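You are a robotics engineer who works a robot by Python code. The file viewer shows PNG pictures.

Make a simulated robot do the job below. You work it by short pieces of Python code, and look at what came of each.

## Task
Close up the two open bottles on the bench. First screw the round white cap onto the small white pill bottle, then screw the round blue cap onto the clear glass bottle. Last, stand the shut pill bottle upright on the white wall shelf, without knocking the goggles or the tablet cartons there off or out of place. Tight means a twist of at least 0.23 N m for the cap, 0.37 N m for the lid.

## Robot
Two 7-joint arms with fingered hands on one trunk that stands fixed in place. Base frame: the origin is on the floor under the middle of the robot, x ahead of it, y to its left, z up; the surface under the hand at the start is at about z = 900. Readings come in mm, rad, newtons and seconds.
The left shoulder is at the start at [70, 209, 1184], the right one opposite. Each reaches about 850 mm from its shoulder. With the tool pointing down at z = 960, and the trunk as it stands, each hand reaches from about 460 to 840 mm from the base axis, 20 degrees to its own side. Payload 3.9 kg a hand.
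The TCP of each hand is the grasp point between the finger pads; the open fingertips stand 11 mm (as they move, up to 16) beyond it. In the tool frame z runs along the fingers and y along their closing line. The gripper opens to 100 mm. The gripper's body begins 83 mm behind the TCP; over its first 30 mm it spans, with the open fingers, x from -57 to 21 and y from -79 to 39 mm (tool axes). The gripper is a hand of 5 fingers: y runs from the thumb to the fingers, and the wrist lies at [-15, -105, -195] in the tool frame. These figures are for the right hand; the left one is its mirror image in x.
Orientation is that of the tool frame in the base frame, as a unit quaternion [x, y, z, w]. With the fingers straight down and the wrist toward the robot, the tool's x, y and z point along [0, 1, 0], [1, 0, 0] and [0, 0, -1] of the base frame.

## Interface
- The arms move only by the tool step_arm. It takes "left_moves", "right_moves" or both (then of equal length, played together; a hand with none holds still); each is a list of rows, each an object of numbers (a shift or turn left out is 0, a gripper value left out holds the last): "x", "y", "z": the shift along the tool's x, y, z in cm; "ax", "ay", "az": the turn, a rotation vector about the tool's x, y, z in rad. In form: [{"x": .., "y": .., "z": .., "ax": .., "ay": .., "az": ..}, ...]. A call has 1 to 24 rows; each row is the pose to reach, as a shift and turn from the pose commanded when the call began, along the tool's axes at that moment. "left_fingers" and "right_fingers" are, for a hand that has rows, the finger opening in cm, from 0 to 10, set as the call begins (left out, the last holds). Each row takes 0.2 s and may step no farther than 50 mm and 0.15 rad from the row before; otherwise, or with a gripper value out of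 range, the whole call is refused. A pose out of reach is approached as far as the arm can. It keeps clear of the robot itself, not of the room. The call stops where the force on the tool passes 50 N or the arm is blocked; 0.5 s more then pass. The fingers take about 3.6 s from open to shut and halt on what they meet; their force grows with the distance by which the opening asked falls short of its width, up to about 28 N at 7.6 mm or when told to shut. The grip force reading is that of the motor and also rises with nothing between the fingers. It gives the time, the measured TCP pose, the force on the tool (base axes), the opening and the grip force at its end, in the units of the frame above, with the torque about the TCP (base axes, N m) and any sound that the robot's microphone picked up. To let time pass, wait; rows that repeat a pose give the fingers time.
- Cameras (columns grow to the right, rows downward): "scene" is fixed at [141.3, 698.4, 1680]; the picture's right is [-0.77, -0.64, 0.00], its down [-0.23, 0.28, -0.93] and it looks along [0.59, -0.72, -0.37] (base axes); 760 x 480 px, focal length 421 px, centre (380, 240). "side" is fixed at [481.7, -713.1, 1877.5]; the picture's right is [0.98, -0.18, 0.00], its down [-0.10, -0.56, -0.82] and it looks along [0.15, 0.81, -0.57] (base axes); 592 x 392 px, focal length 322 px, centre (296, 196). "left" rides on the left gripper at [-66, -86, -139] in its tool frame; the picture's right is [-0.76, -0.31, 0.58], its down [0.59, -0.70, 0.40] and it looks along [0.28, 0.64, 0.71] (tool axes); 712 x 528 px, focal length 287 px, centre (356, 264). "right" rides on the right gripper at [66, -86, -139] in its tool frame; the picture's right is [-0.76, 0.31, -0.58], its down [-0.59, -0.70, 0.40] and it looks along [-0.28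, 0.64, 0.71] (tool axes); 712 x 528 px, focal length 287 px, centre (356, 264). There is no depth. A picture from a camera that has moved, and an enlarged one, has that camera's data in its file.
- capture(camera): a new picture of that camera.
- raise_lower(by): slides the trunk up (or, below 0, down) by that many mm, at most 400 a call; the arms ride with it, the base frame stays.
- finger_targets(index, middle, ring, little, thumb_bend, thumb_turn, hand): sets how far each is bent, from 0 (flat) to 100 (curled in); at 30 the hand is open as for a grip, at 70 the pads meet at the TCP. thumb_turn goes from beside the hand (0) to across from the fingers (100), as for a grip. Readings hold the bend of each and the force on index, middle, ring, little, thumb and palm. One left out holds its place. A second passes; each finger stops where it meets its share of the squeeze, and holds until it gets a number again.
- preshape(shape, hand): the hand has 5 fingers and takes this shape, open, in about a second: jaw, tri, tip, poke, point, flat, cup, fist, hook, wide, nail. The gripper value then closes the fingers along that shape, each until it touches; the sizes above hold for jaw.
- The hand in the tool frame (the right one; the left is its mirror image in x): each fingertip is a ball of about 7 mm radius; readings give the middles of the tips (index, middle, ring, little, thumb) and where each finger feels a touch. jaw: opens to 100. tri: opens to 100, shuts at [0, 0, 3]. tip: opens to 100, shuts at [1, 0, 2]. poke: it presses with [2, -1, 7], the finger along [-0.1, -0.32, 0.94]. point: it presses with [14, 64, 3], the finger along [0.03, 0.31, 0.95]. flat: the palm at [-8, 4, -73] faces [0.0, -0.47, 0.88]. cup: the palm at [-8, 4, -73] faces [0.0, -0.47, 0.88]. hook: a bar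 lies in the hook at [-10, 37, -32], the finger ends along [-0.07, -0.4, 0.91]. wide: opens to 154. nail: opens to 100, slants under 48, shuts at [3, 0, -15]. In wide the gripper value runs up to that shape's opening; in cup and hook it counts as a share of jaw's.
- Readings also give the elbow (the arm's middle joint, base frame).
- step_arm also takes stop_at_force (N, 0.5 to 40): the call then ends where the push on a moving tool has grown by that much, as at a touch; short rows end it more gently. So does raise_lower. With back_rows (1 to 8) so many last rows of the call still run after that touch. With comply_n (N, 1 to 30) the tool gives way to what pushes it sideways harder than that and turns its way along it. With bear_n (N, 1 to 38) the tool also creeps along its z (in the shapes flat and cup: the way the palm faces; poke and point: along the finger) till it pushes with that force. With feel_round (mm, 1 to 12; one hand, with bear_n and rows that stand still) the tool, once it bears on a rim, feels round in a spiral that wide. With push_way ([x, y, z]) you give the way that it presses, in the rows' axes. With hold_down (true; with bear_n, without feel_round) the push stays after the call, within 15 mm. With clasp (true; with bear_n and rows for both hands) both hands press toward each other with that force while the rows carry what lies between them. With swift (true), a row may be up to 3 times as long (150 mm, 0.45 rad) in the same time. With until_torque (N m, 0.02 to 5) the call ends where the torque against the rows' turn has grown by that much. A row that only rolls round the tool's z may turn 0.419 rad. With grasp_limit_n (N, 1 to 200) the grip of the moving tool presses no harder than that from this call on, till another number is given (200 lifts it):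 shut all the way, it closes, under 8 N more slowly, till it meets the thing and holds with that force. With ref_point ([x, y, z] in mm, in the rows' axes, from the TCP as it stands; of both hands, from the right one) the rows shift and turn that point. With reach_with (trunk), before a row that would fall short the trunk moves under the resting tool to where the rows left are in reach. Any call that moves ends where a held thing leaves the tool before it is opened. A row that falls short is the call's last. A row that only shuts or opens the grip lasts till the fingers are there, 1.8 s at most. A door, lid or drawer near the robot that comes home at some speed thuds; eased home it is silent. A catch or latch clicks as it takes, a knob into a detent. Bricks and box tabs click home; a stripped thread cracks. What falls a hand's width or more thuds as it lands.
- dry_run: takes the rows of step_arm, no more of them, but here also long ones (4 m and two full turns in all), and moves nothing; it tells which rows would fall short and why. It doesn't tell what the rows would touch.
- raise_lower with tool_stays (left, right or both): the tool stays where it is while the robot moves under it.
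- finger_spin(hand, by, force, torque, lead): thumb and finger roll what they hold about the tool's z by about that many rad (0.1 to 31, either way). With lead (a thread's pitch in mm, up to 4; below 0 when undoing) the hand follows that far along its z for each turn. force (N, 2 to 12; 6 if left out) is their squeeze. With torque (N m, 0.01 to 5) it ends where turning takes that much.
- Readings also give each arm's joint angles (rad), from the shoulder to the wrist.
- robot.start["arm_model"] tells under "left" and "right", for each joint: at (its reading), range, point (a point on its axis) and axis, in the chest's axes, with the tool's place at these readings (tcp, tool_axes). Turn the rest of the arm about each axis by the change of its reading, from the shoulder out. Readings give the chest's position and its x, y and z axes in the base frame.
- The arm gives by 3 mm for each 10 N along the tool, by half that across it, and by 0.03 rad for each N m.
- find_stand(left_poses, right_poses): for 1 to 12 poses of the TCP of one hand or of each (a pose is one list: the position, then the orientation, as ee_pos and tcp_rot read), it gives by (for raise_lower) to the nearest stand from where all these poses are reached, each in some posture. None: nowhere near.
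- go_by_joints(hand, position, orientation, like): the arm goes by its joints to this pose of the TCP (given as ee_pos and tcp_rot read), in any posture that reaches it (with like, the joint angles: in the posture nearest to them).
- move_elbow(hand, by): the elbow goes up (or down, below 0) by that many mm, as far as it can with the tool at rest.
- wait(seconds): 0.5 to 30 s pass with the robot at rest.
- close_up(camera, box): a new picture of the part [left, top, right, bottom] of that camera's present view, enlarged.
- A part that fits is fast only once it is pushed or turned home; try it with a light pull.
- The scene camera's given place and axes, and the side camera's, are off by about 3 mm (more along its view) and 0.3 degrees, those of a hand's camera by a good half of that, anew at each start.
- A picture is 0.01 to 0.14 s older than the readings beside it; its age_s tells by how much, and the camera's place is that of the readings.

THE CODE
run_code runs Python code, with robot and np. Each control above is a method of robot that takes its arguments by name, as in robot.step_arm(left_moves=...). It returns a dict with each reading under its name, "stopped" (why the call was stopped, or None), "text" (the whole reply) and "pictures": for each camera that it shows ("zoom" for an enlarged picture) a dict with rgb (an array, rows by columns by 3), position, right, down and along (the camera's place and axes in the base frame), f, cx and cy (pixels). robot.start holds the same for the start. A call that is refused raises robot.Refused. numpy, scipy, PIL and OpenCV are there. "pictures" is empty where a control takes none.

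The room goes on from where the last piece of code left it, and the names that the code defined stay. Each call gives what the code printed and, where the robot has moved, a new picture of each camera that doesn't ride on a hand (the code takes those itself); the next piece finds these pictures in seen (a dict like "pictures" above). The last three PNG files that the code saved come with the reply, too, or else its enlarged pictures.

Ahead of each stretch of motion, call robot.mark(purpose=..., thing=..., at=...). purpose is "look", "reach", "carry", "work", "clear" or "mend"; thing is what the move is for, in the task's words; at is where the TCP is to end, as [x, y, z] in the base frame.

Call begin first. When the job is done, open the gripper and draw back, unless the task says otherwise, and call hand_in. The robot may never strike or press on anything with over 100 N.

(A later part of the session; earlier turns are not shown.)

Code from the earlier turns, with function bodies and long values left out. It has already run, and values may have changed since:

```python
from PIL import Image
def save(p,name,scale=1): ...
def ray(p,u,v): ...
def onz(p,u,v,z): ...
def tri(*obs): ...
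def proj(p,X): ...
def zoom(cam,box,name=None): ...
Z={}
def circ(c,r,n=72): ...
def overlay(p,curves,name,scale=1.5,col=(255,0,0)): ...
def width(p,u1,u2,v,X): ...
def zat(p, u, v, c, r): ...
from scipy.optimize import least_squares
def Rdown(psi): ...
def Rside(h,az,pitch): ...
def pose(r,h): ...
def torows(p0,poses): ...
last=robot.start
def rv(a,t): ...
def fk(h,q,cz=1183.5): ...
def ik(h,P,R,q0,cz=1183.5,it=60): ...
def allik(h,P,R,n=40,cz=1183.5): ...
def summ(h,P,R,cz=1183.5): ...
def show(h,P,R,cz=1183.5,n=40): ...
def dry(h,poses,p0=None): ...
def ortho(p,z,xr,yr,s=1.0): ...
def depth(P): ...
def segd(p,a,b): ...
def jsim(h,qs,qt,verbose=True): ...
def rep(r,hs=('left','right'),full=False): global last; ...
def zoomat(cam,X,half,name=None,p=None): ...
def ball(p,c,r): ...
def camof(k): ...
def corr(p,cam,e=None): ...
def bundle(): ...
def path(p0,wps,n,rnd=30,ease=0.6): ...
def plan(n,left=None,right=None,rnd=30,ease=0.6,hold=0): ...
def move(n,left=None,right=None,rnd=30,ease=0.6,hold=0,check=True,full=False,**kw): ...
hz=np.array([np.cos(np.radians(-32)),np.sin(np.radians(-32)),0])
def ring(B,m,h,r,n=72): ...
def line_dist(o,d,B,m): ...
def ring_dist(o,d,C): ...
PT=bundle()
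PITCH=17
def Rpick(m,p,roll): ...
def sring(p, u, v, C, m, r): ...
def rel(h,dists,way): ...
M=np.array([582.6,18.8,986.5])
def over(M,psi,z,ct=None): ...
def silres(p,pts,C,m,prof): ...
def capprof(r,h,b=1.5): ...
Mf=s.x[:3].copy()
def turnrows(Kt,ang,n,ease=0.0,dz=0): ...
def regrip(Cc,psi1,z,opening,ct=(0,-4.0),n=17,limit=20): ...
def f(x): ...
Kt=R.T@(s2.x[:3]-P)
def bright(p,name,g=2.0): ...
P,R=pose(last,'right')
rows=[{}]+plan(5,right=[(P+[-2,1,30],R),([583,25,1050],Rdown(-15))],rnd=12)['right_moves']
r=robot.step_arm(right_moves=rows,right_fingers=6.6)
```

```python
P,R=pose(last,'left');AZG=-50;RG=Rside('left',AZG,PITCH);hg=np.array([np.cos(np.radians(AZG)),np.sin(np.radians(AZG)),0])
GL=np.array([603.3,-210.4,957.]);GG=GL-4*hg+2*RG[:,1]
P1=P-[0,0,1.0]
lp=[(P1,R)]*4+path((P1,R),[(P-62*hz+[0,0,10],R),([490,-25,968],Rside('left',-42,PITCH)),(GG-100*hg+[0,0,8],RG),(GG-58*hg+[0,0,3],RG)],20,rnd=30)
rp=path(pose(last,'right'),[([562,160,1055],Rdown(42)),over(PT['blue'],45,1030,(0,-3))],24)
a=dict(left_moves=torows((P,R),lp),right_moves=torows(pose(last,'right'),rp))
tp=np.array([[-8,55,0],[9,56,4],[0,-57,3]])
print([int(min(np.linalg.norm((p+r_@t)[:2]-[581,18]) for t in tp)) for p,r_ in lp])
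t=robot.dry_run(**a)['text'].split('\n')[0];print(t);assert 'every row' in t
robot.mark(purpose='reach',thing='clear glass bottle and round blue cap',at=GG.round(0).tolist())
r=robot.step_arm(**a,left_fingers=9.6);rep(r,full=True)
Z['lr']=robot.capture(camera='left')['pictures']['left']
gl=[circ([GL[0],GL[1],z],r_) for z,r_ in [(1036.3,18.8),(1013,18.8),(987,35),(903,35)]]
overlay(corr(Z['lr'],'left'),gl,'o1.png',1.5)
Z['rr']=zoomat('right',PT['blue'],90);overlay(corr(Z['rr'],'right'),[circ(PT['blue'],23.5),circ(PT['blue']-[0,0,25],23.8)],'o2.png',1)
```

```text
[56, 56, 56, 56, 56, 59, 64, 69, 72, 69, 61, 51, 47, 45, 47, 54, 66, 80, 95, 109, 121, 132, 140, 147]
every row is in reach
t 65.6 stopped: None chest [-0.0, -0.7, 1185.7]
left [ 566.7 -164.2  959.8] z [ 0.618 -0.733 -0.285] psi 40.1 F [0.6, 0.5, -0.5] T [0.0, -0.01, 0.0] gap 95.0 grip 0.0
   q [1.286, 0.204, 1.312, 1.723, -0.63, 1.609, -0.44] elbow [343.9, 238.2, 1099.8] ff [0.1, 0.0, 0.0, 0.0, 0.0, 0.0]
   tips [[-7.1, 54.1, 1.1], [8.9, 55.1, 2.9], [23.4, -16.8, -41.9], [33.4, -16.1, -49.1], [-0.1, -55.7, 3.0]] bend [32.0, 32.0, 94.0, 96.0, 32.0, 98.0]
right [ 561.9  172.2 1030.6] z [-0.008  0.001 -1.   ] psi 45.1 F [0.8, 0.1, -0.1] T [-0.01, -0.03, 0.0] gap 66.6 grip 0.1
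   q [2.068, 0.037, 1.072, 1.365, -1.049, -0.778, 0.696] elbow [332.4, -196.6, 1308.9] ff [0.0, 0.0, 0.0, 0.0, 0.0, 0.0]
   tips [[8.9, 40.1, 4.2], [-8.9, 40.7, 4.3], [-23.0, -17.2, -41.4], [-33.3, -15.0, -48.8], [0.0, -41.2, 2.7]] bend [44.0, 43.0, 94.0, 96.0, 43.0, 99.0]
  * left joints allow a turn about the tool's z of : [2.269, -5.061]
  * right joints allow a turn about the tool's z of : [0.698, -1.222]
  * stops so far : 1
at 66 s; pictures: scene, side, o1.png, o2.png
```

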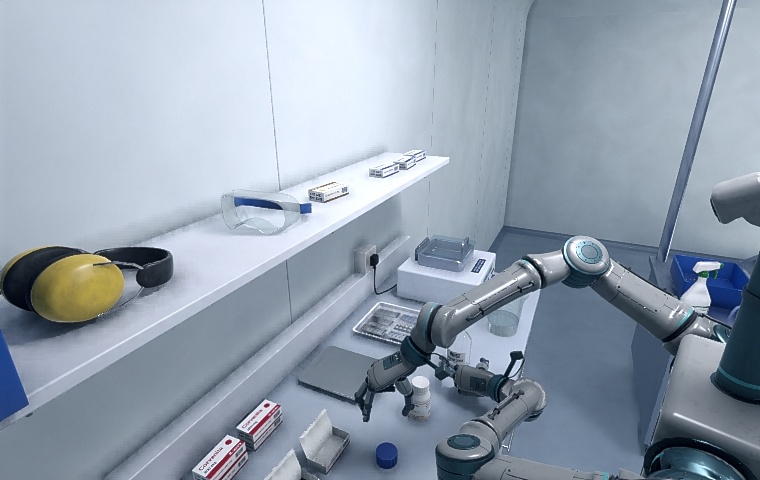

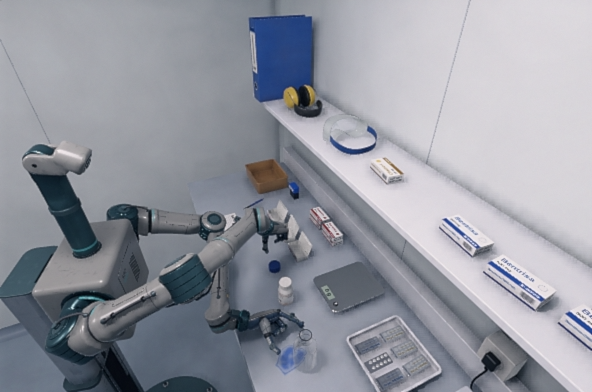

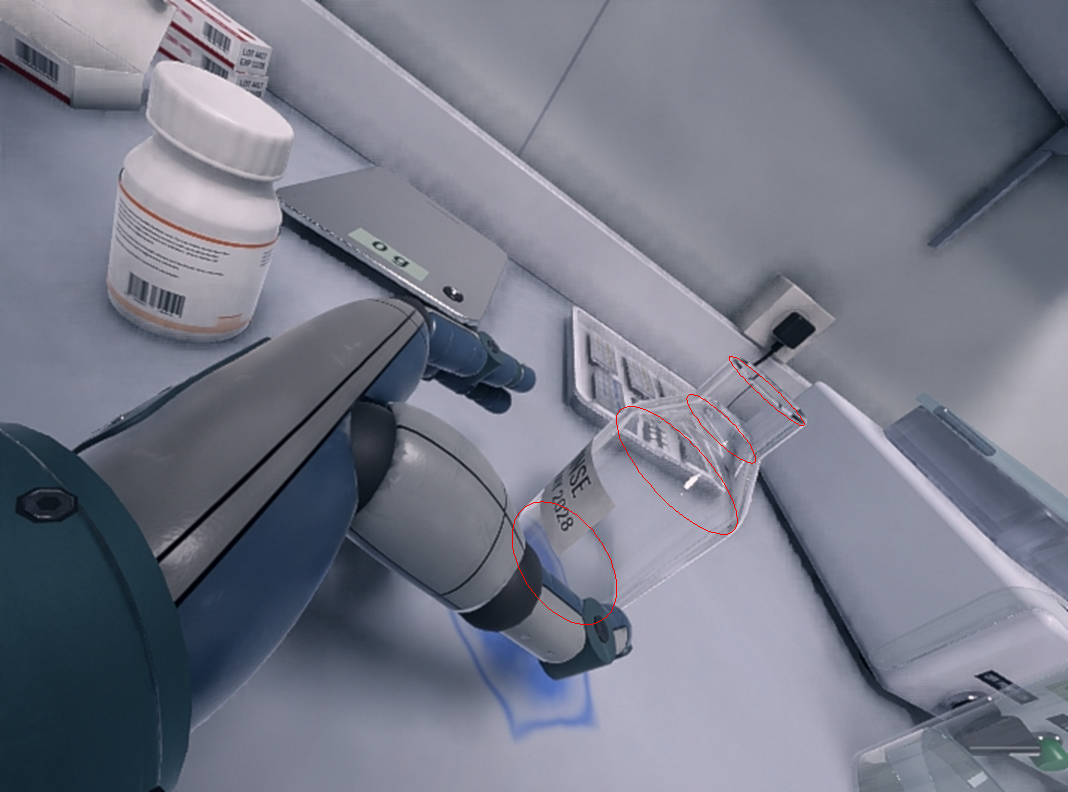

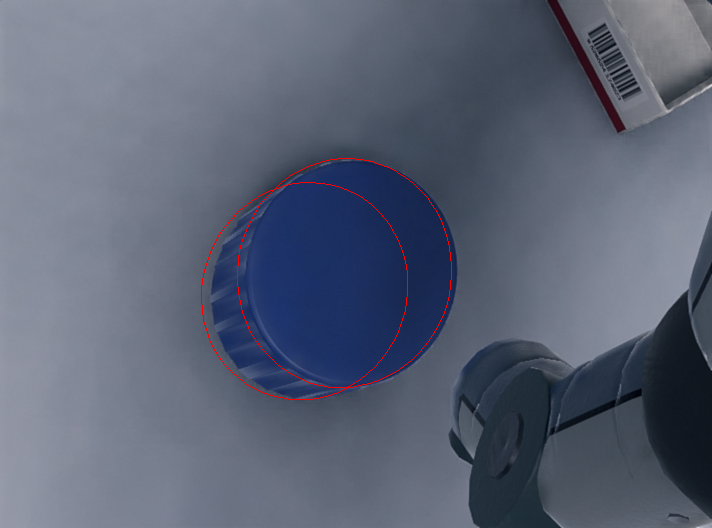

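```python
BC=onz(corr(Z['rr'],'right'),352,273,926.2);print(BC)
BC=(BC*2+PT['blue'])/3
r=move(11,left=[(GG,RG)],right=[over(BC,78,975,(0,-3)),over(BC,80,918,(0,-3))],rnd=25,hold=0,full=True)
Z['ls']=zoomat('left',GL+[0,0,30],170)
overlay(corr(Z['ls'],'left'),gl,'o1.png',1)
Z['rs']=zoomat('right',PT['blue'],110);overlay(corr(Z['rs'],'right'),[circ(BC,23.5),circ(BC-[0,0,25],23.8)],'o2.png',1)
```

```text
[559.933 169.441 926.2  ]
t 68.2 stopped: None chest [-0.2, -0.6, 1185.9]
left [ 601.2 -204.1  957.1] z [ 0.617 -0.73  -0.294] psi 40.2 F [-0.4, -0.1, 0.5] T [0.0, -0.01, 0.03] gap 95.0 grip 0.0
   q [1.265, 0.052, 1.353, 1.473, -0.548, 1.478, -0.422] elbow [343.8, 198.7, 1090.8] ff [0.1, 0.0, 0.0, 0.1, 0.0, 0.1]
   tips [[-7.1, 54.1, 1.1], [8.9, 55.1, 2.9], [23.4, -16.8, -41.9], [33.4, -16.1, -49.1], [-0.1, -55.7, 3.0]] bend [32.0, 32.0, 94.0, 96.0, 32.0, 98.0]
right [561.2 173.1 919.1] z [-0.002  0.    -1.   ] psi 80.0 F [1.1, -0.2, 0.0] T [0.01, 0.0, 0.01] gap 66.6 grip 0.1
   q [1.566, 0.066, 1.349, 1.096, -0.913, -0.916, -0.29] elbow [360.1, -200.7, 1179.4] ff [0.0, 0.0, 0.1, 0.0, 0.0, 0.1]
   tips [[8.9, 40.1, 4.2], [-8.9, 40.7, 4.3], [-23.0, -17.2, -41.4], [-33.3, -15.0, -48.8], [0.0, -41.2, 2.7]] bend [44.0, 43.0, 94.0, 96.0, 43.0, 99.0]
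  * left joints allow a turn about the tool's z of : [1.571, -0.698]
  * right joints allow a turn about the tool's z of : [1.047, -0.524]
  * stops so far : 1
at 68 s; pictures: scene, side, o1.png, o2.png
```

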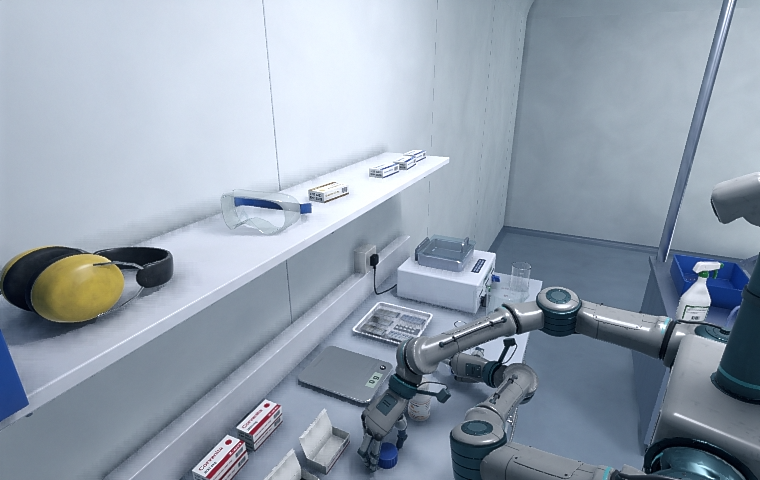

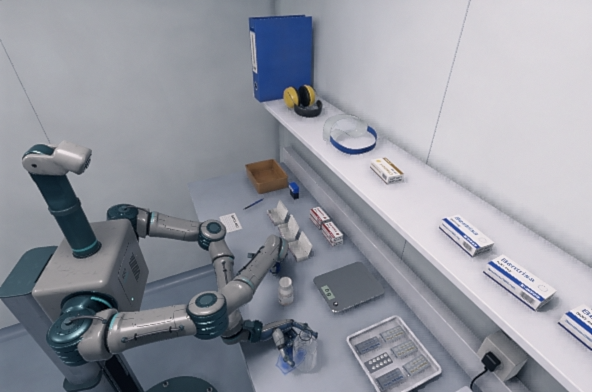

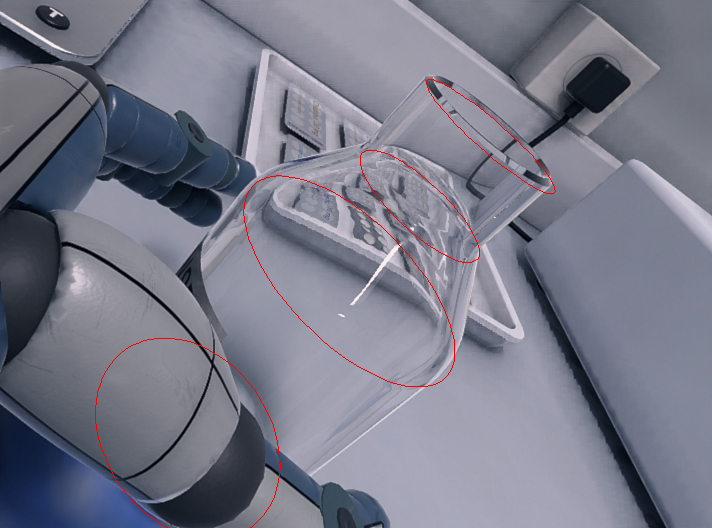

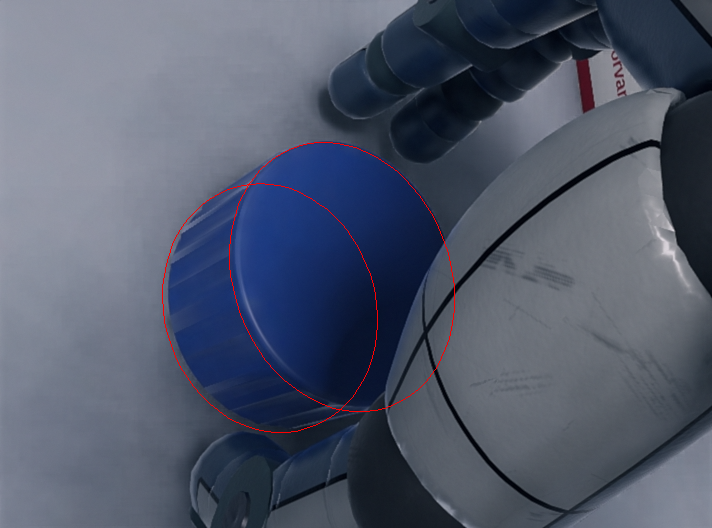

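```python
r=robot.step_arm(left_moves=[{}]*2,right_moves=[{}]*2,left_fingers=0,right_fingers=0,grasp_limit_n=20);rep(r,full=True)
Z['lt']=zoomat('left',GL+[0,0,30],170)
overlay(corr(Z['lt'],'left'),gl,'o1.png',1)
Z['rt']=zoomat('right',PT['blue'],110);overlay(corr(Z['rt'],'right'),[circ(BC,23.5),circ(BC-[0,0,25],23.8)],'o2.png',1)
```

```text
t 70.5 stopped: None chest [-0.1, -0.6, 1185.8]
left [ 602.7 -204.9  957.6] z [ 0.615 -0.731 -0.296] psi 40.1 F [-0.8, 0.6, 0.9] T [-0.02, 0.04, -0.01] gap 56.9 grip 19.8
   q [1.265, 0.052, 1.354, 1.471, -0.545, 1.475, -0.421] elbow [343.8, 198.7, 1090.8] ff [12.7, 9.0, 0.0, 0.1, 21.6, 0.1]
   tips [[-9.2, 34.6, 4.4], [9.4, 34.2, 3.9], [23.0, -18.8, -50.4], [31.5, -18.1, -58.3], [-0.2, -41.5, 4.0]] bend [48.0, 48.0, 99.0, 100.0, 45.0, 99.0]
right [561.2 173.  919. ] z [-0.002  0.    -1.   ] psi 80.0 F [-0.3, 0.7, -0.3] T [-0.02, 0.03, -0.02] gap 33.6 grip 19.7
   q [1.567, 0.066, 1.349, 1.096, -0.915, -0.915, -0.29] elbow [358.8, -199.3, 1178.9] ff [10.0, 9.1, 0.0, 0.0, 19.5, 0.1]
   tips [[8.5, 23.4, 3.5], [-9.5, 23.8, 4.3], [-22.9, -18.1, -49.8], [-31.3, -16.9, -59.7], [0.3, -30.2, 3.1]] bend [57.0, 57.0, 99.0, 100.0, 55.0, 100.0]
  * left_mean force : [-0.1, 0.29, 0.05]
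  * left_touch : [[-8.7, 31.5, 3.0], [7.8, 30.6, 4.8], None, None, [-0.8, -38.4, 4.5]]
  * right_mean force : [0.05, 0.0, 0.07]
  * right_touch : [[8.4, 18.5, 4.0], [-7.4, 19.1, 3.8], None, None, [-0.1, -24.5, 3.1]]
  * left joints allow a turn about the tool's z of : [1.571, -0.698]
  * right joints allow a turn about the tool's z of : [1.047, -0.524]
  * stops so far : 1
at 70 s; pictures: scene, side, o1.png, o2.png
```

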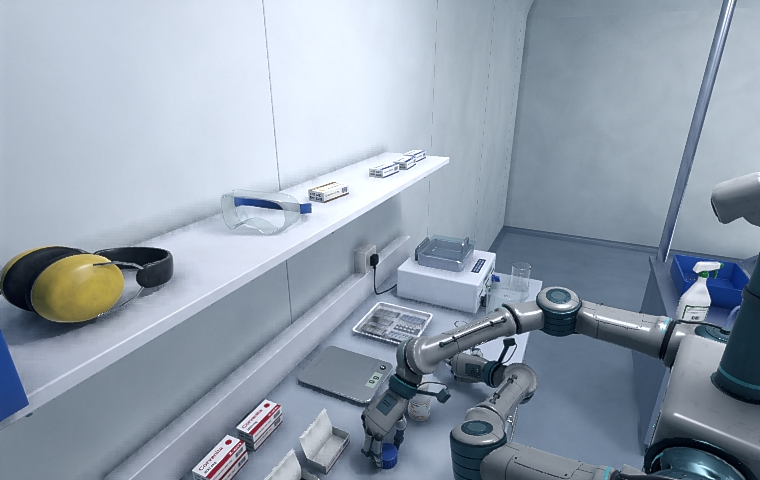

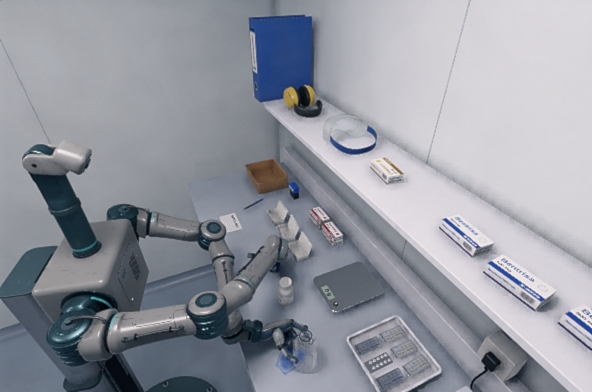

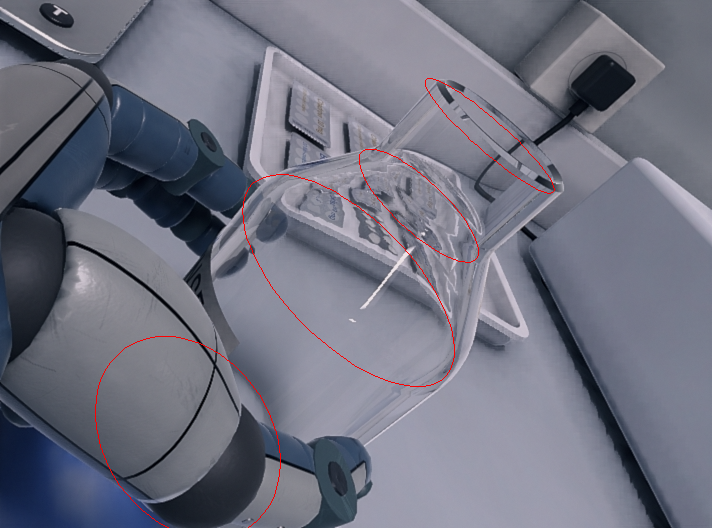

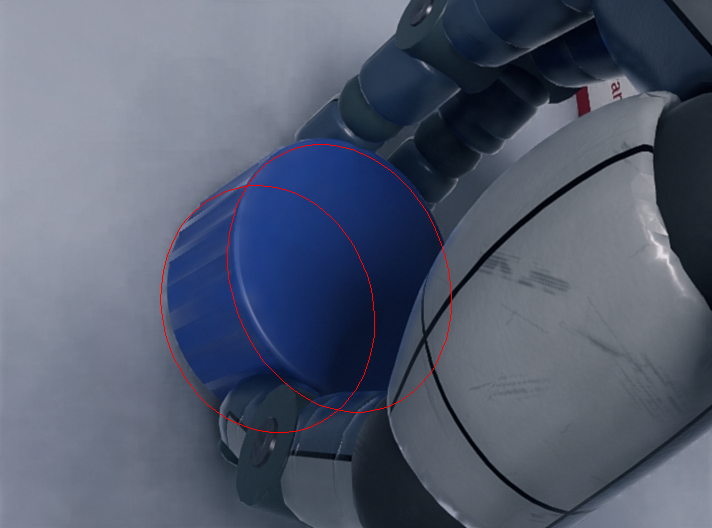

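```python
MG=np.array([604.8,-212.0,1036.3]);cap_t=np.array([0,-2.6,0])
print(dry('right',[([563,160,1060],Rdown(85)),over(MG,130,1085)]+[over(MG,p,1036) for p in range(130,-71,-10)]))
robot.mark(purpose='carry',thing='round blue cap',at=[603,-210,1037])
r=move(22,right=[([563,160,1060],Rdown(85)),([600,-170,1098],Rdown(126)),over(MG,130,1085),over(MG,130,1067)],rnd=45,hold=1,full=True)
Z['lu']=zoomat('left',MG+[0,0,5],110,'o1.png')
Z['su']=zoomat('scene',MG+[0,0,-30],63,'o2.png')
Z['ru']=zoomat('right',MG+[0,0,5],110,'o3.png')
```

```text
every row is in reach
t 75.3 stopped: None chest [-0.1, -0.7, 1185.3]
left [ 602.7 -205.1  957.6] z [ 0.615 -0.731 -0.296] psi 40.1 F [-0.4, 0.1, -0.5] T [-0.02, 0.06, 0.03] gap 56.6 grip 20.0
   q [1.267, 0.051, 1.354, 1.473, -0.545, 1.477, -0.422] elbow [343.8, 198.7, 1090.8] ff [13.3, 9.4, 0.0, 0.1, 22.6, 0.0]
   tips [[-9.2, 34.6, 4.4], [9.4, 34.2, 3.9], [22.6, -20.3, -55.0], [31.6, -17.0, -62.8], [-1.2, -41.7, 4.3]] bend [48.0, 48.0, 100.0, 100.0, 45.0, 99.0]
right [ 602.2 -210.6 1065.7] z [ 0.003 -0.001 -1.   ] psi 129.9 F [-1.0, -0.6, 0.1] T [0.04, 0.01, 0.01] gap 33.6 grip 19.8
   q [1.737, 0.393, 1.421, 0.517, 0.234, -2.611, -0.925] elbow [341.5, -291.0, 1227.4] ff [10.3, 8.9, 0.1, 0.1, 19.4, 0.0]
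   tips [[8.5, 23.4, 3.5], [-9.5, 23.8, 4.3], [-23.1, -20.3, -53.9], [-32.0, -17.1, -62.6], [0.9, -29.9, 3.1]] bend [57.0, 57.0, 100.0, 100.0, 55.0, 100.0]
  * left_touch : [[-8.7, 31.3, 3.9], [8.0, 30.2, 5.8], None, None, [-1.0, -36.7, 5.2]]
  * right_touch : [[9.3, 19.1, 3.9], [-7.1, 18.6, 3.8], None, None, [1.0, -26.7, 3.5]]
  * right joints allow a turn about the tool's z of : [4.363, 0.0]
  * stops so far : 1
at 75 s; pictures: scene, side, o1.png, o2.png, o3.png
```

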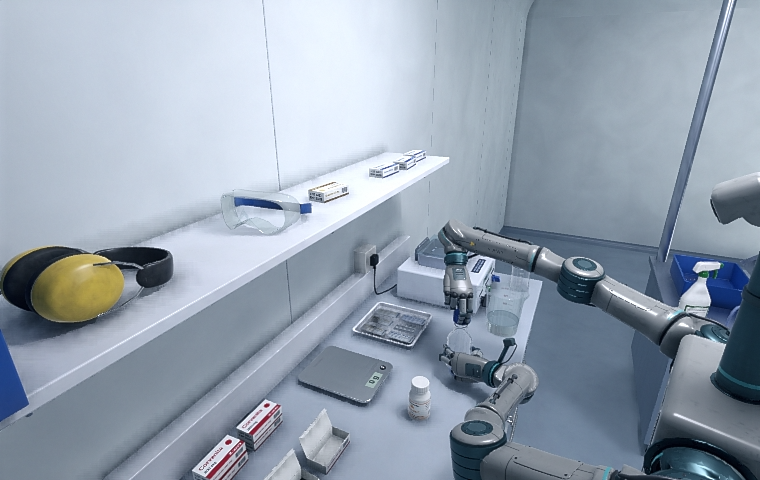

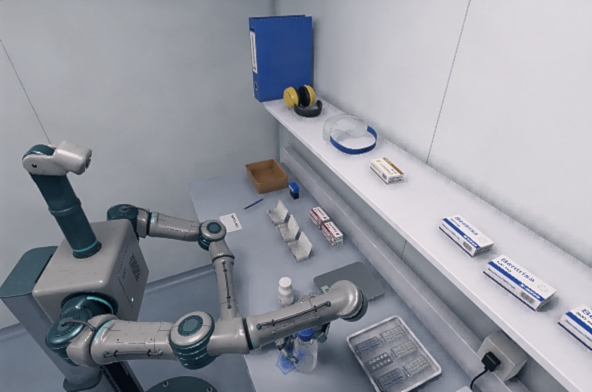

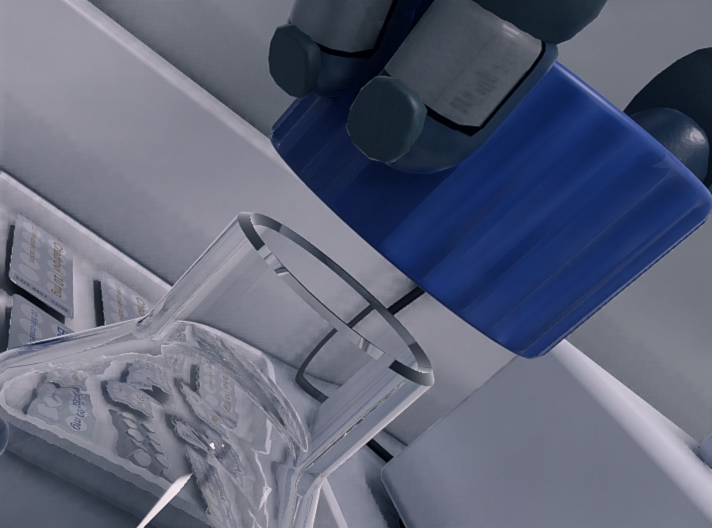

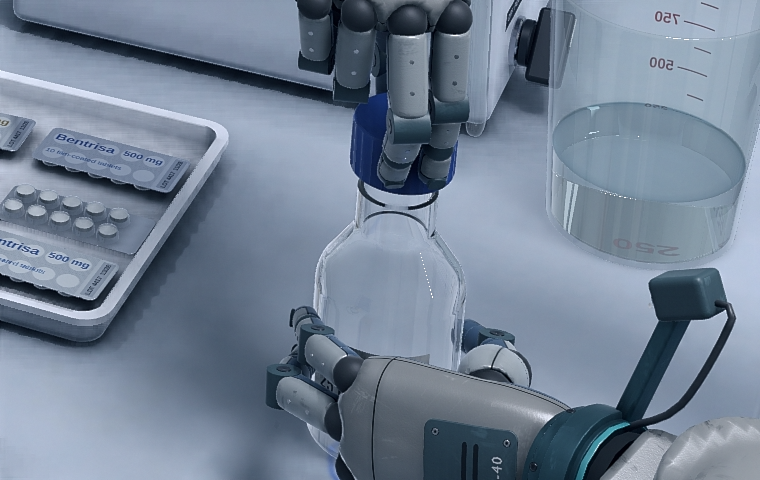

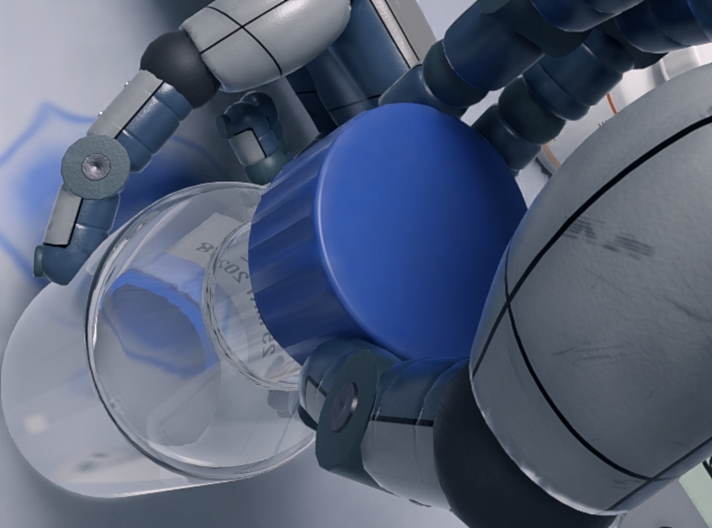

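```python
cl=corr(Z['lu'],'left');cs=corr(Z['su'],'scene');cr=corr(Z['ru'],'right')
mouth=[(cl,237.5,218),(cl,250,212),(cl,300,237),(cl,360,287),(cl,410,334),(cl,433.5,378),(cl,420,383),(cl,360,345),(cl,280,277),(cs,357.5,185),(cs,398,210),(cs,438,196),(cs,375,204),(cs,425,206)]
csil=[(cl,[(271,137),(285,112),(310,188),(380,252),(450,310),(528,357),(570,334),(630,281),(690,233),(711,207),(660,143),(600,93),(560,64)]),(cs,[(351,150),(353,125),(358,176),(400,195),(440,188),(455,170),(457,150),(365,101)]),(cr,[(248,255),(256,208),(257,305),(285,350),(285,166),(330,134),(370,110),(405,103),(470,130),(505,167),(523,200)])]
bsil=[(cs,313.5,290),(cs,465,300),(cs,461,355),(cr,50,285),(cr,150,492),(cr,200,483),(cr,100,245)]
def f(x):
    m=np.array([x[3],x[4],1.]);m/=np.linalg.norm(m);C=x[:3];off={id(cl):x[12:15],id(cs):x[15:18],id(cr):x[18:21]}
    K=x[5:8];k=np.array([x[8],x[9],1.]);k/=np.linalg.norm(k)
    res=[sring(p,u,v,C+off[id(p)],m,18.8) for p,u,v in mouth]+[line_dist(*ray(p,u,v),C+off[id(p)],m)-x[21] for p,u,v in bsil]
    for p,pts in csil: res+=silres(p,pts,K+off[id(p)],k,capprof(x[10],x[11],1.2))
    return np.r_[res,x[12:21]*0.2,x[3:5]*40]
s=least_squares(f,np.r_[MG,0,0,MG+[0,0,12],0,0,23.7,25,np.zeros(9),35],x_scale=np.r_[1,1,1,.02,.02,1,1,1,.02,.02,1,1,np.ones(10)]);print(s.x,np.round(s.fun,1))
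P,R=pose(last,'right');print('cap bottom in tool',R.T@(s.x[5:8]-P),'offset cap-mouth',s.x[5:8]-s.x[:3],'tilt deg',np.degrees(s.x[8:10]),np.degrees(s.x[3:5]))
```

```text
[ 604.021 -211.888 1036.77    -0.002    0.002  603.106 -212.853 1047.68    -0.002    0.01    23.705   25.66    -0.689   -0.04     1.369   -0.474   -0.443
    0.033    1.164    0.483   -1.402   34.94 ] [-0.2 -0.4  0.2  0.   0.3 -0.4  0.  -0.1  0.1 -0.3  0.2 -0.2  0.2 -0.3  0.1 -0.1  0.5 -0.3  0.1 -0.2 -0.1 -0.2  0.2  0.   0.   0.2 -0.1  0.1 -0.1  0.3 -0.3
  0.1  0.2  0.   0.1  0.1 -0.1  0.3 -0.5 -0.1  0.1 -0.4 -0.  -0.1  0.1  0.  -0.1  0.2  0.1  0.3 -0.3 -0.1  0.2 -0.1 -0.   0.3 -0.1 -0.1  0.   0.2  0.1 -0.3
 -0.1  0.1]
cap bottom in tool [ 0.771 -2.263 18.025] offset cap-mouth [-0.915 -0.965 10.91 ] tilt deg [-0.096  0.559] [-0.127  0.092]
at 75 s; pictures: none, as the robot has not moved
```

```python
P,R=pose(last,'right');Kt=R.T@(s.x[5:8]-P);MGf=s.x[:3].copy();offL=s.x[12:15].copy();offR=s.x[18:21].copy()
poses=[(MGf+[0,0,dz]-R@Kt,R) for dz in (7,3,0,-2.5,-5,-7.5,-10,-12.5,-15,-17,-19,-21,-23,-25)]
r=robot.step_arm(right_moves=torows((P,R),poses),stop_at_force=3);rep(r,full=True)
P,R=pose(last,'right');print('cap bottom rel mouth',P+R@Kt-MGf)
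Z['lv']=zoomat('left',MG+[0,0,-5],130,'o1.png')
Z['rv']=zoomat('right',MG+[0,0,-5],110,'o3.png')
```

```text
t 78.3 stopped: stopped in row 12 (right hand): the force on the tool changed by as much as was asked; the commanded pose now lies on the row's line, as far along as the tool got chest [-0.3, -0.8, 1185.2]
left [ 602.5 -205.1  957.6] z [ 0.616 -0.73  -0.296] psi 40.2 F [-0.7, -0.1, -0.2] T [-0.04, 0.12, -0.01] gap 56.5 grip 20.2
   q [1.267, 0.051, 1.354, 1.473, -0.545, 1.477, -0.422] elbow [343.8, 198.7, 1090.8] ff [13.5, 9.6, 0.0, 0.0, 22.8, 0.0]
   tips [[-9.2, 34.6, 4.4], [9.4, 34.2, 3.9], [22.6, -20.3, -55.0], [31.6, -17.0, -62.8], [0.2, -41.5, 4.1]] bend [47.0, 48.0, 100.0, 100.0, 45.0, 99.0]
right [ 602.  -210.3 1040.2] z [ 0.003 -0.001 -1.   ] psi 129.8 F [-0.1, -0.4, 1.0] T [0.01, -0.02, 0.0] gap 33.5 grip 20.1
   q [1.696, 0.417, 1.422, 0.564, 0.131, -2.498, -1.021] elbow [346.0, -298.9, 1215.6] ff [10.5, 8.8, 0.0, 0.0, 20.0, 0.0]
   tips [[8.5, 23.4, 3.5], [-9.5, 23.8, 4.3], [-23.1, -20.3, -53.9], [-32.0, -17.1, -62.6], [0.9, -29.9, 3.1]] bend [57.0, 58.0, 100.0, 100.0, 55.0, 100.0]
  * left_touch : [[-9.1, 30.9, 3.6], [7.6, 29.6, 5.1], None, None, [-0.9, -36.1, 5.2]]
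  * right_touch : [[9.4, 18.8, 4.2], [-7.3, 18.3, 4.8], None, None, [0.8, -26.2, 2.7]]
  * right joints allow a turn about the tool's z of : [4.363, -0.175]
  * stops so far : 1
  * stopped in row 12 (right hand) : the force on the tool changed by as much as was asked; the commanded pose now lies on the row's line, as far along as the tool got
cap bottom rel mouth [ -1.119  -0.667 -14.59 ]
at 78 s; pictures: scene, side, o1.png, o3.png
```

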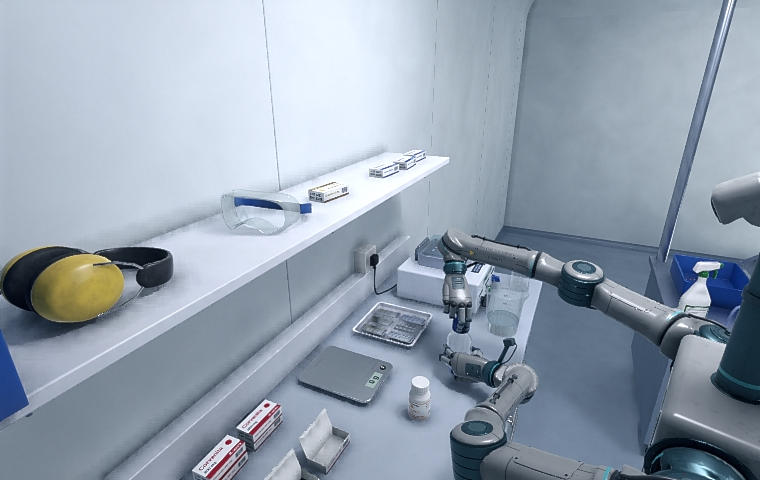

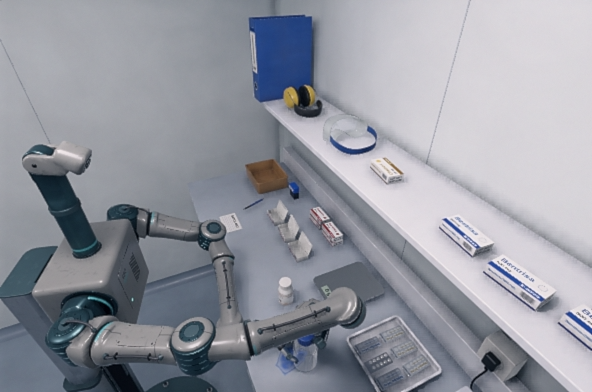

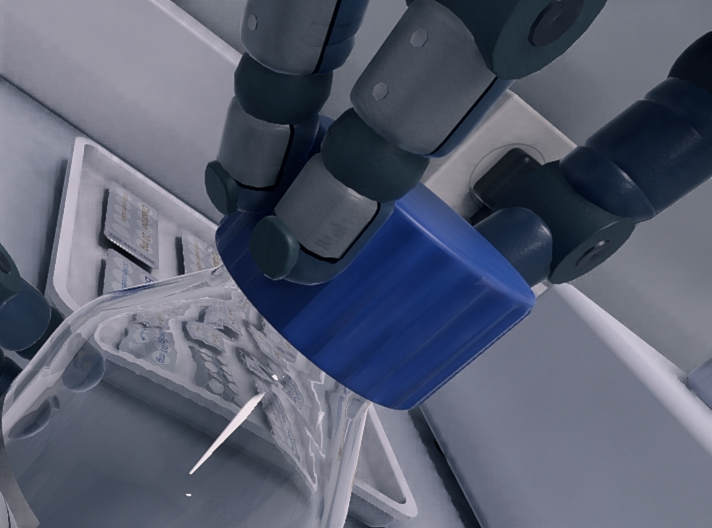

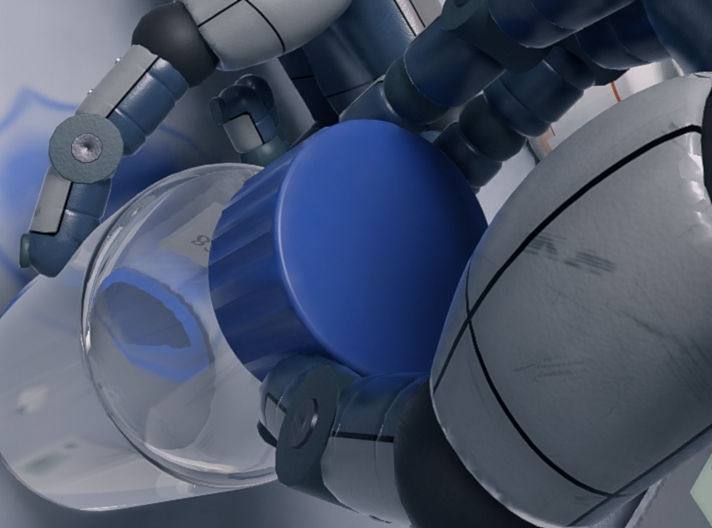

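```python
robot.mark(purpose='work',thing='round blue cap',at=[605,-214,1038])
Kt=np.array([0.5,-2.5,18.0])
r=robot.step_arm(right_moves=turnrows(Kt,3.14,22),bear_n=5,until_torque=0.3);rep(r,full=True)
P,R=pose(last,'right');print('cap bottom rel mouth',P+R@Kt-MGf)
Z['lw']=zoomat('left',MG+[0,0,-5],130);bright(Z['lw'],'o1.png',1.4)
Z['rw']=zoomat('right',MG+[0,0,-5],110);bright(Z['rw'],'o3.png',1.4)
```

```text
t 83.1 stopped: None chest [-0.3, -0.3, 1185.2]
left [ 601.4 -204.3  957.1] z [ 0.616 -0.73  -0.295] psi 40.2 F [-1.4, 2.3, -0.8] T [-0.04, 0.12, -0.02] gap 56.6 grip 20.2
   q [1.267, 0.054, 1.356, 1.475, -0.543, 1.475, -0.422] elbow [343.8, 198.7, 1090.8] ff [14.0, 10.5, 0.0, 0.0, 22.7, 0.1]
   tips [[-8.8, 36.2, 3.9], [9.1, 34.9, 4.1], [22.6, -20.3, -55.0], [31.6, -17.0, -62.8], [-0.3, -41.8, 4.6]] bend [47.0, 48.0, 100.0, 100.0, 46.0, 99.0]
right [ 604.9 -214.  1036.6] z [ 0.005  0.004 -1.   ] psi -49.5 F [-0.5, -2.8, 4.1] T [-0.05, -0.04, 0.04] gap 34.0 grip 19.8
   q [2.435, 0.401, 0.538, 1.684, -1.089, -1.326, 2.21] elbow [265.0, -306.4, 1373.5] ff [11.0, 10.9, 0.0, 0.0, 18.9, 0.1]
   tips [[7.6, 22.0, 3.8], [-8.5, 21.9, 3.1], [-23.1, -20.3, -53.9], [-32.0, -17.1, -62.6], [1.0, -31.0, 3.2]] bend [57.0, 58.0, 100.0, 100.0, 55.0, 100.0]
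  * left_touch : [[-8.9, 32.0, 3.2], [8.4, 31.0, 4.8], None, None, [-1.5, -37.5, 4.7]]
  * right_touch : [[8.3, 18.5, 3.9], [-6.5, 17.5, 2.6], None, None, [0.8, -26.2, 3.0]]
  * right joints allow a turn about the tool's z of : [1.222, -3.142]
  * stops so far : 1
cap bottom rel mouth [ -0.275   0.185 -18.167]
at 83 s; pictures: scene, side, o1.png, o3.png
```

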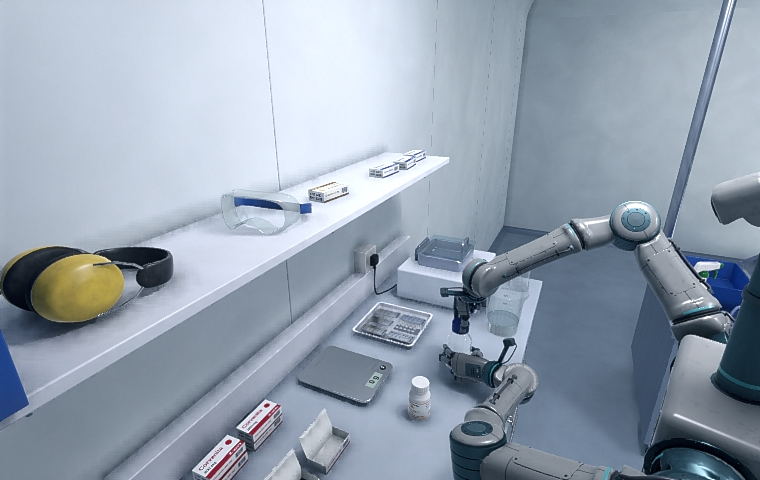

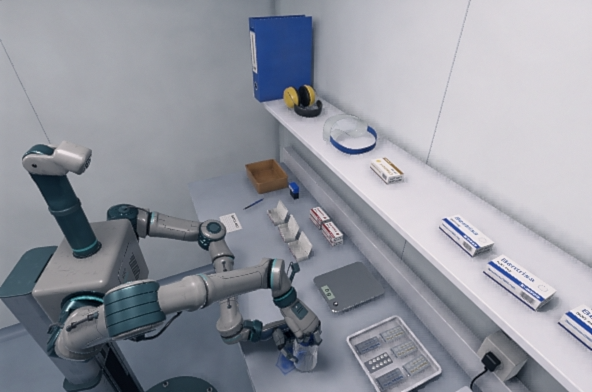

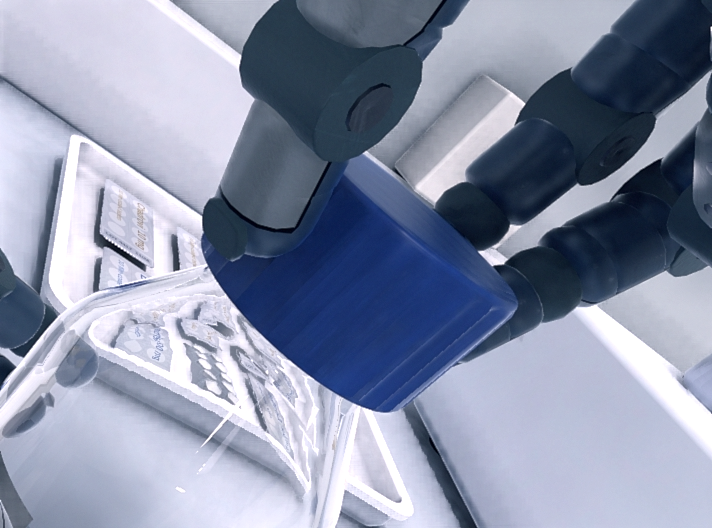

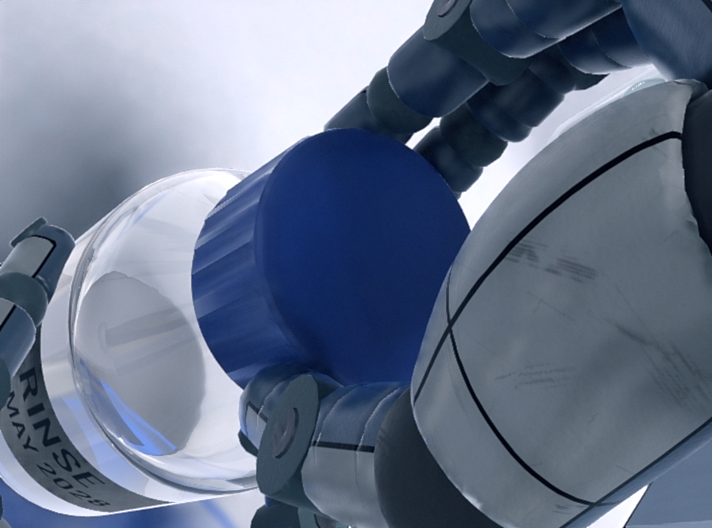

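```python
P,R=pose(last,'right');Cg=(P+R@np.array([0.2,-3.2,18]));print(Cg)
Cg=(Cg+MGf)/2
r=regrip(Cg,120,1036.0,6.4,ct=(0,-3.0),n=23)
P,R=pose(last,'right');Kt=R.T@(np.array([Cg[0],Cg[1],1019.])-P);print(Kt)
Z['lx']=zoomat('left',MG+[0,0,-5],130);bright(Z['lx'],'o1.png',1.2)
Z['rx']=zoomat('right',MG+[0,0,-5],110);bright(Z['rx'],'o3.png',1.2)
```

```text
[ 603.063 -211.365 1018.601]
every row is in reach
t 90.5 stopped: None chest [1.0, 1.4, 1185.0]
right [ 603.4 -207.7 1035.2] z [-0.006  0.    -1.   ] psi 119.7 F [0.2, 0.9, -0.2] T [-0.03, 0.03, 0.03] gap 66.4 grip 0.1
   q [1.758, 0.51, 1.271, 0.717, 0.091, -2.204, -1.066] elbow [332.9, -323.2, 1225.1] ff [0.0, 0.0, 0.1, 0.0, 0.1, 0.0]
   tips [[8.2, 40.1, 4.6], [-8.7, 40.3, 4.0], [-23.4, -16.7, -40.8], [-33.5, -16.0, -49.7], [0.4, -39.4, 2.6]] bend [43.0, 44.0, 94.0, 96.0, 44.0, 99.0]
  * left_touch : [[-9.3, 32.0, 3.9], [8.3, 30.7, 4.9], None, None, [-0.5, -37.0, 4.8]]
  * right joints allow a turn about the tool's z of : [4.189, -0.349]
  * stops so far : 1
[ 1.734 -3.539 16.197]
at 90 s; pictures: scene, side, o1.png, o3.png
```

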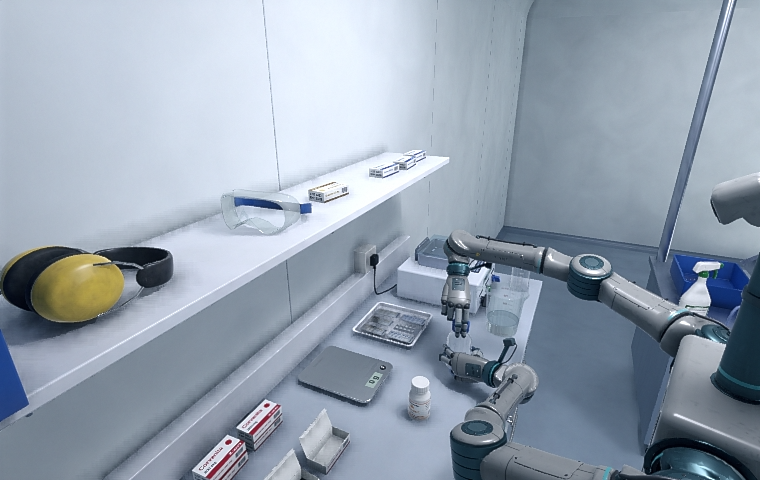

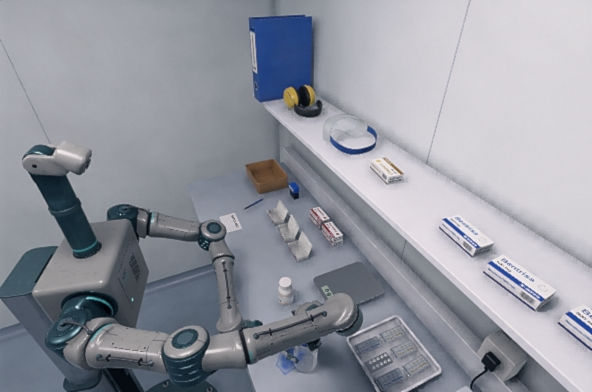

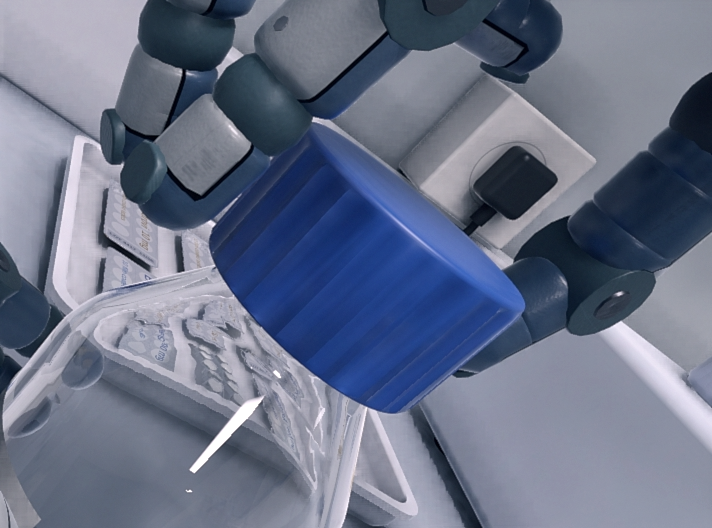

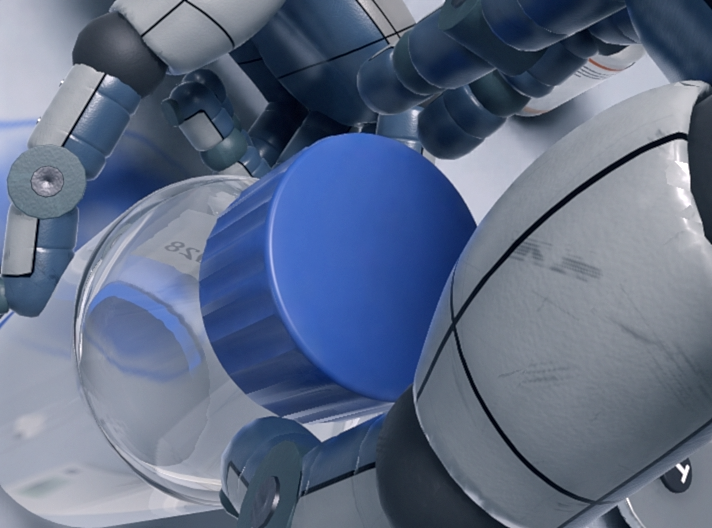

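```python
Kt=np.array([0.7,-3.2,16.0])
r=robot.step_arm(right_moves=[{},{}]+turnrows(Kt,3.1,22,dz=-1.9),right_fingers=0,grasp_limit_n=24,until_torque=0.3);rep(r,full=True)
P,R=pose(last,'right');print('cap bottom rel mouth',P+R@Kt-MGf)
Z['ly']=zoomat('left',MG+[0,0,-5],130);bright(Z['ly'],'o1.png',1.2)
Z['ry']=zoomat('right',MG+[0,0,-5],110);bright(Z['ry'],'o3.png',1.2)
```

```text
t 97.6 stopped: None chest [0.2, 1.8, 1184.8]
left [ 600.7 -204.2  958.2] z [ 0.616 -0.731 -0.294] psi 40.1 F [-0.9, 2.3, 1.0] T [-0.01, -0.08, -0.08] gap 56.7 grip 20.1
   q [1.267, 0.054, 1.353, 1.475, -0.548, 1.477, -0.421] elbow [345.7, 193.9, 1091.1] ff [13.7, 9.1, 0.0, 0.1, 23.1, 0.0]
   tips [[-8.8, 36.2, 3.9], [9.1, 34.9, 4.1], [22.6, -20.3, -55.0], [31.6, -17.0, -62.8], [-0.3, -41.8, 4.6]] bend [47.0, 48.0, 100.0, 100.0, 46.0, 99.0]
right [ 603.7 -213.9 1033.5] z [ 0.009 -0.002 -1.   ] psi -58.6 F [1.1, -0.8, 0.1] T [-0.1, -0.05, 0.05] gap 31.6 grip 24.3
   q [2.431, 0.304, 0.487, 1.632, -0.967, -1.365, 2.327] elbow [272.5, -283.3, 1381.0] ff [13.0, 11.2, 0.0, 0.0, 21.6, 0.0]
   tips [[9.9, 20.8, 3.9], [-9.2, 21.0, 3.2], [-22.7, -19.0, -54.7], [-31.6, -16.8, -62.8], [0.9, -33.2, 3.2]] bend [59.0, 59.0, 100.0, 100.0, 55.0, 100.0]
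  * left_touch : [[-9.1, 32.1, 2.6], [8.9, 31.3, 5.4], None, None, [-1.9, -36.7, 4.7]]
  * right_touch : [[8.1, 16.6, 3.8], [-8.4, 16.5, 3.8], None, None, [-0.6, -28.5, 3.1]]
  * right joints allow a turn about the tool's z of : [1.047, -3.316]
  * stops so far : 1
cap bottom rel mouth [ -1.252   1.056 -19.284]
at 98 s; pictures: scene, side, o1.png, o3.png
```

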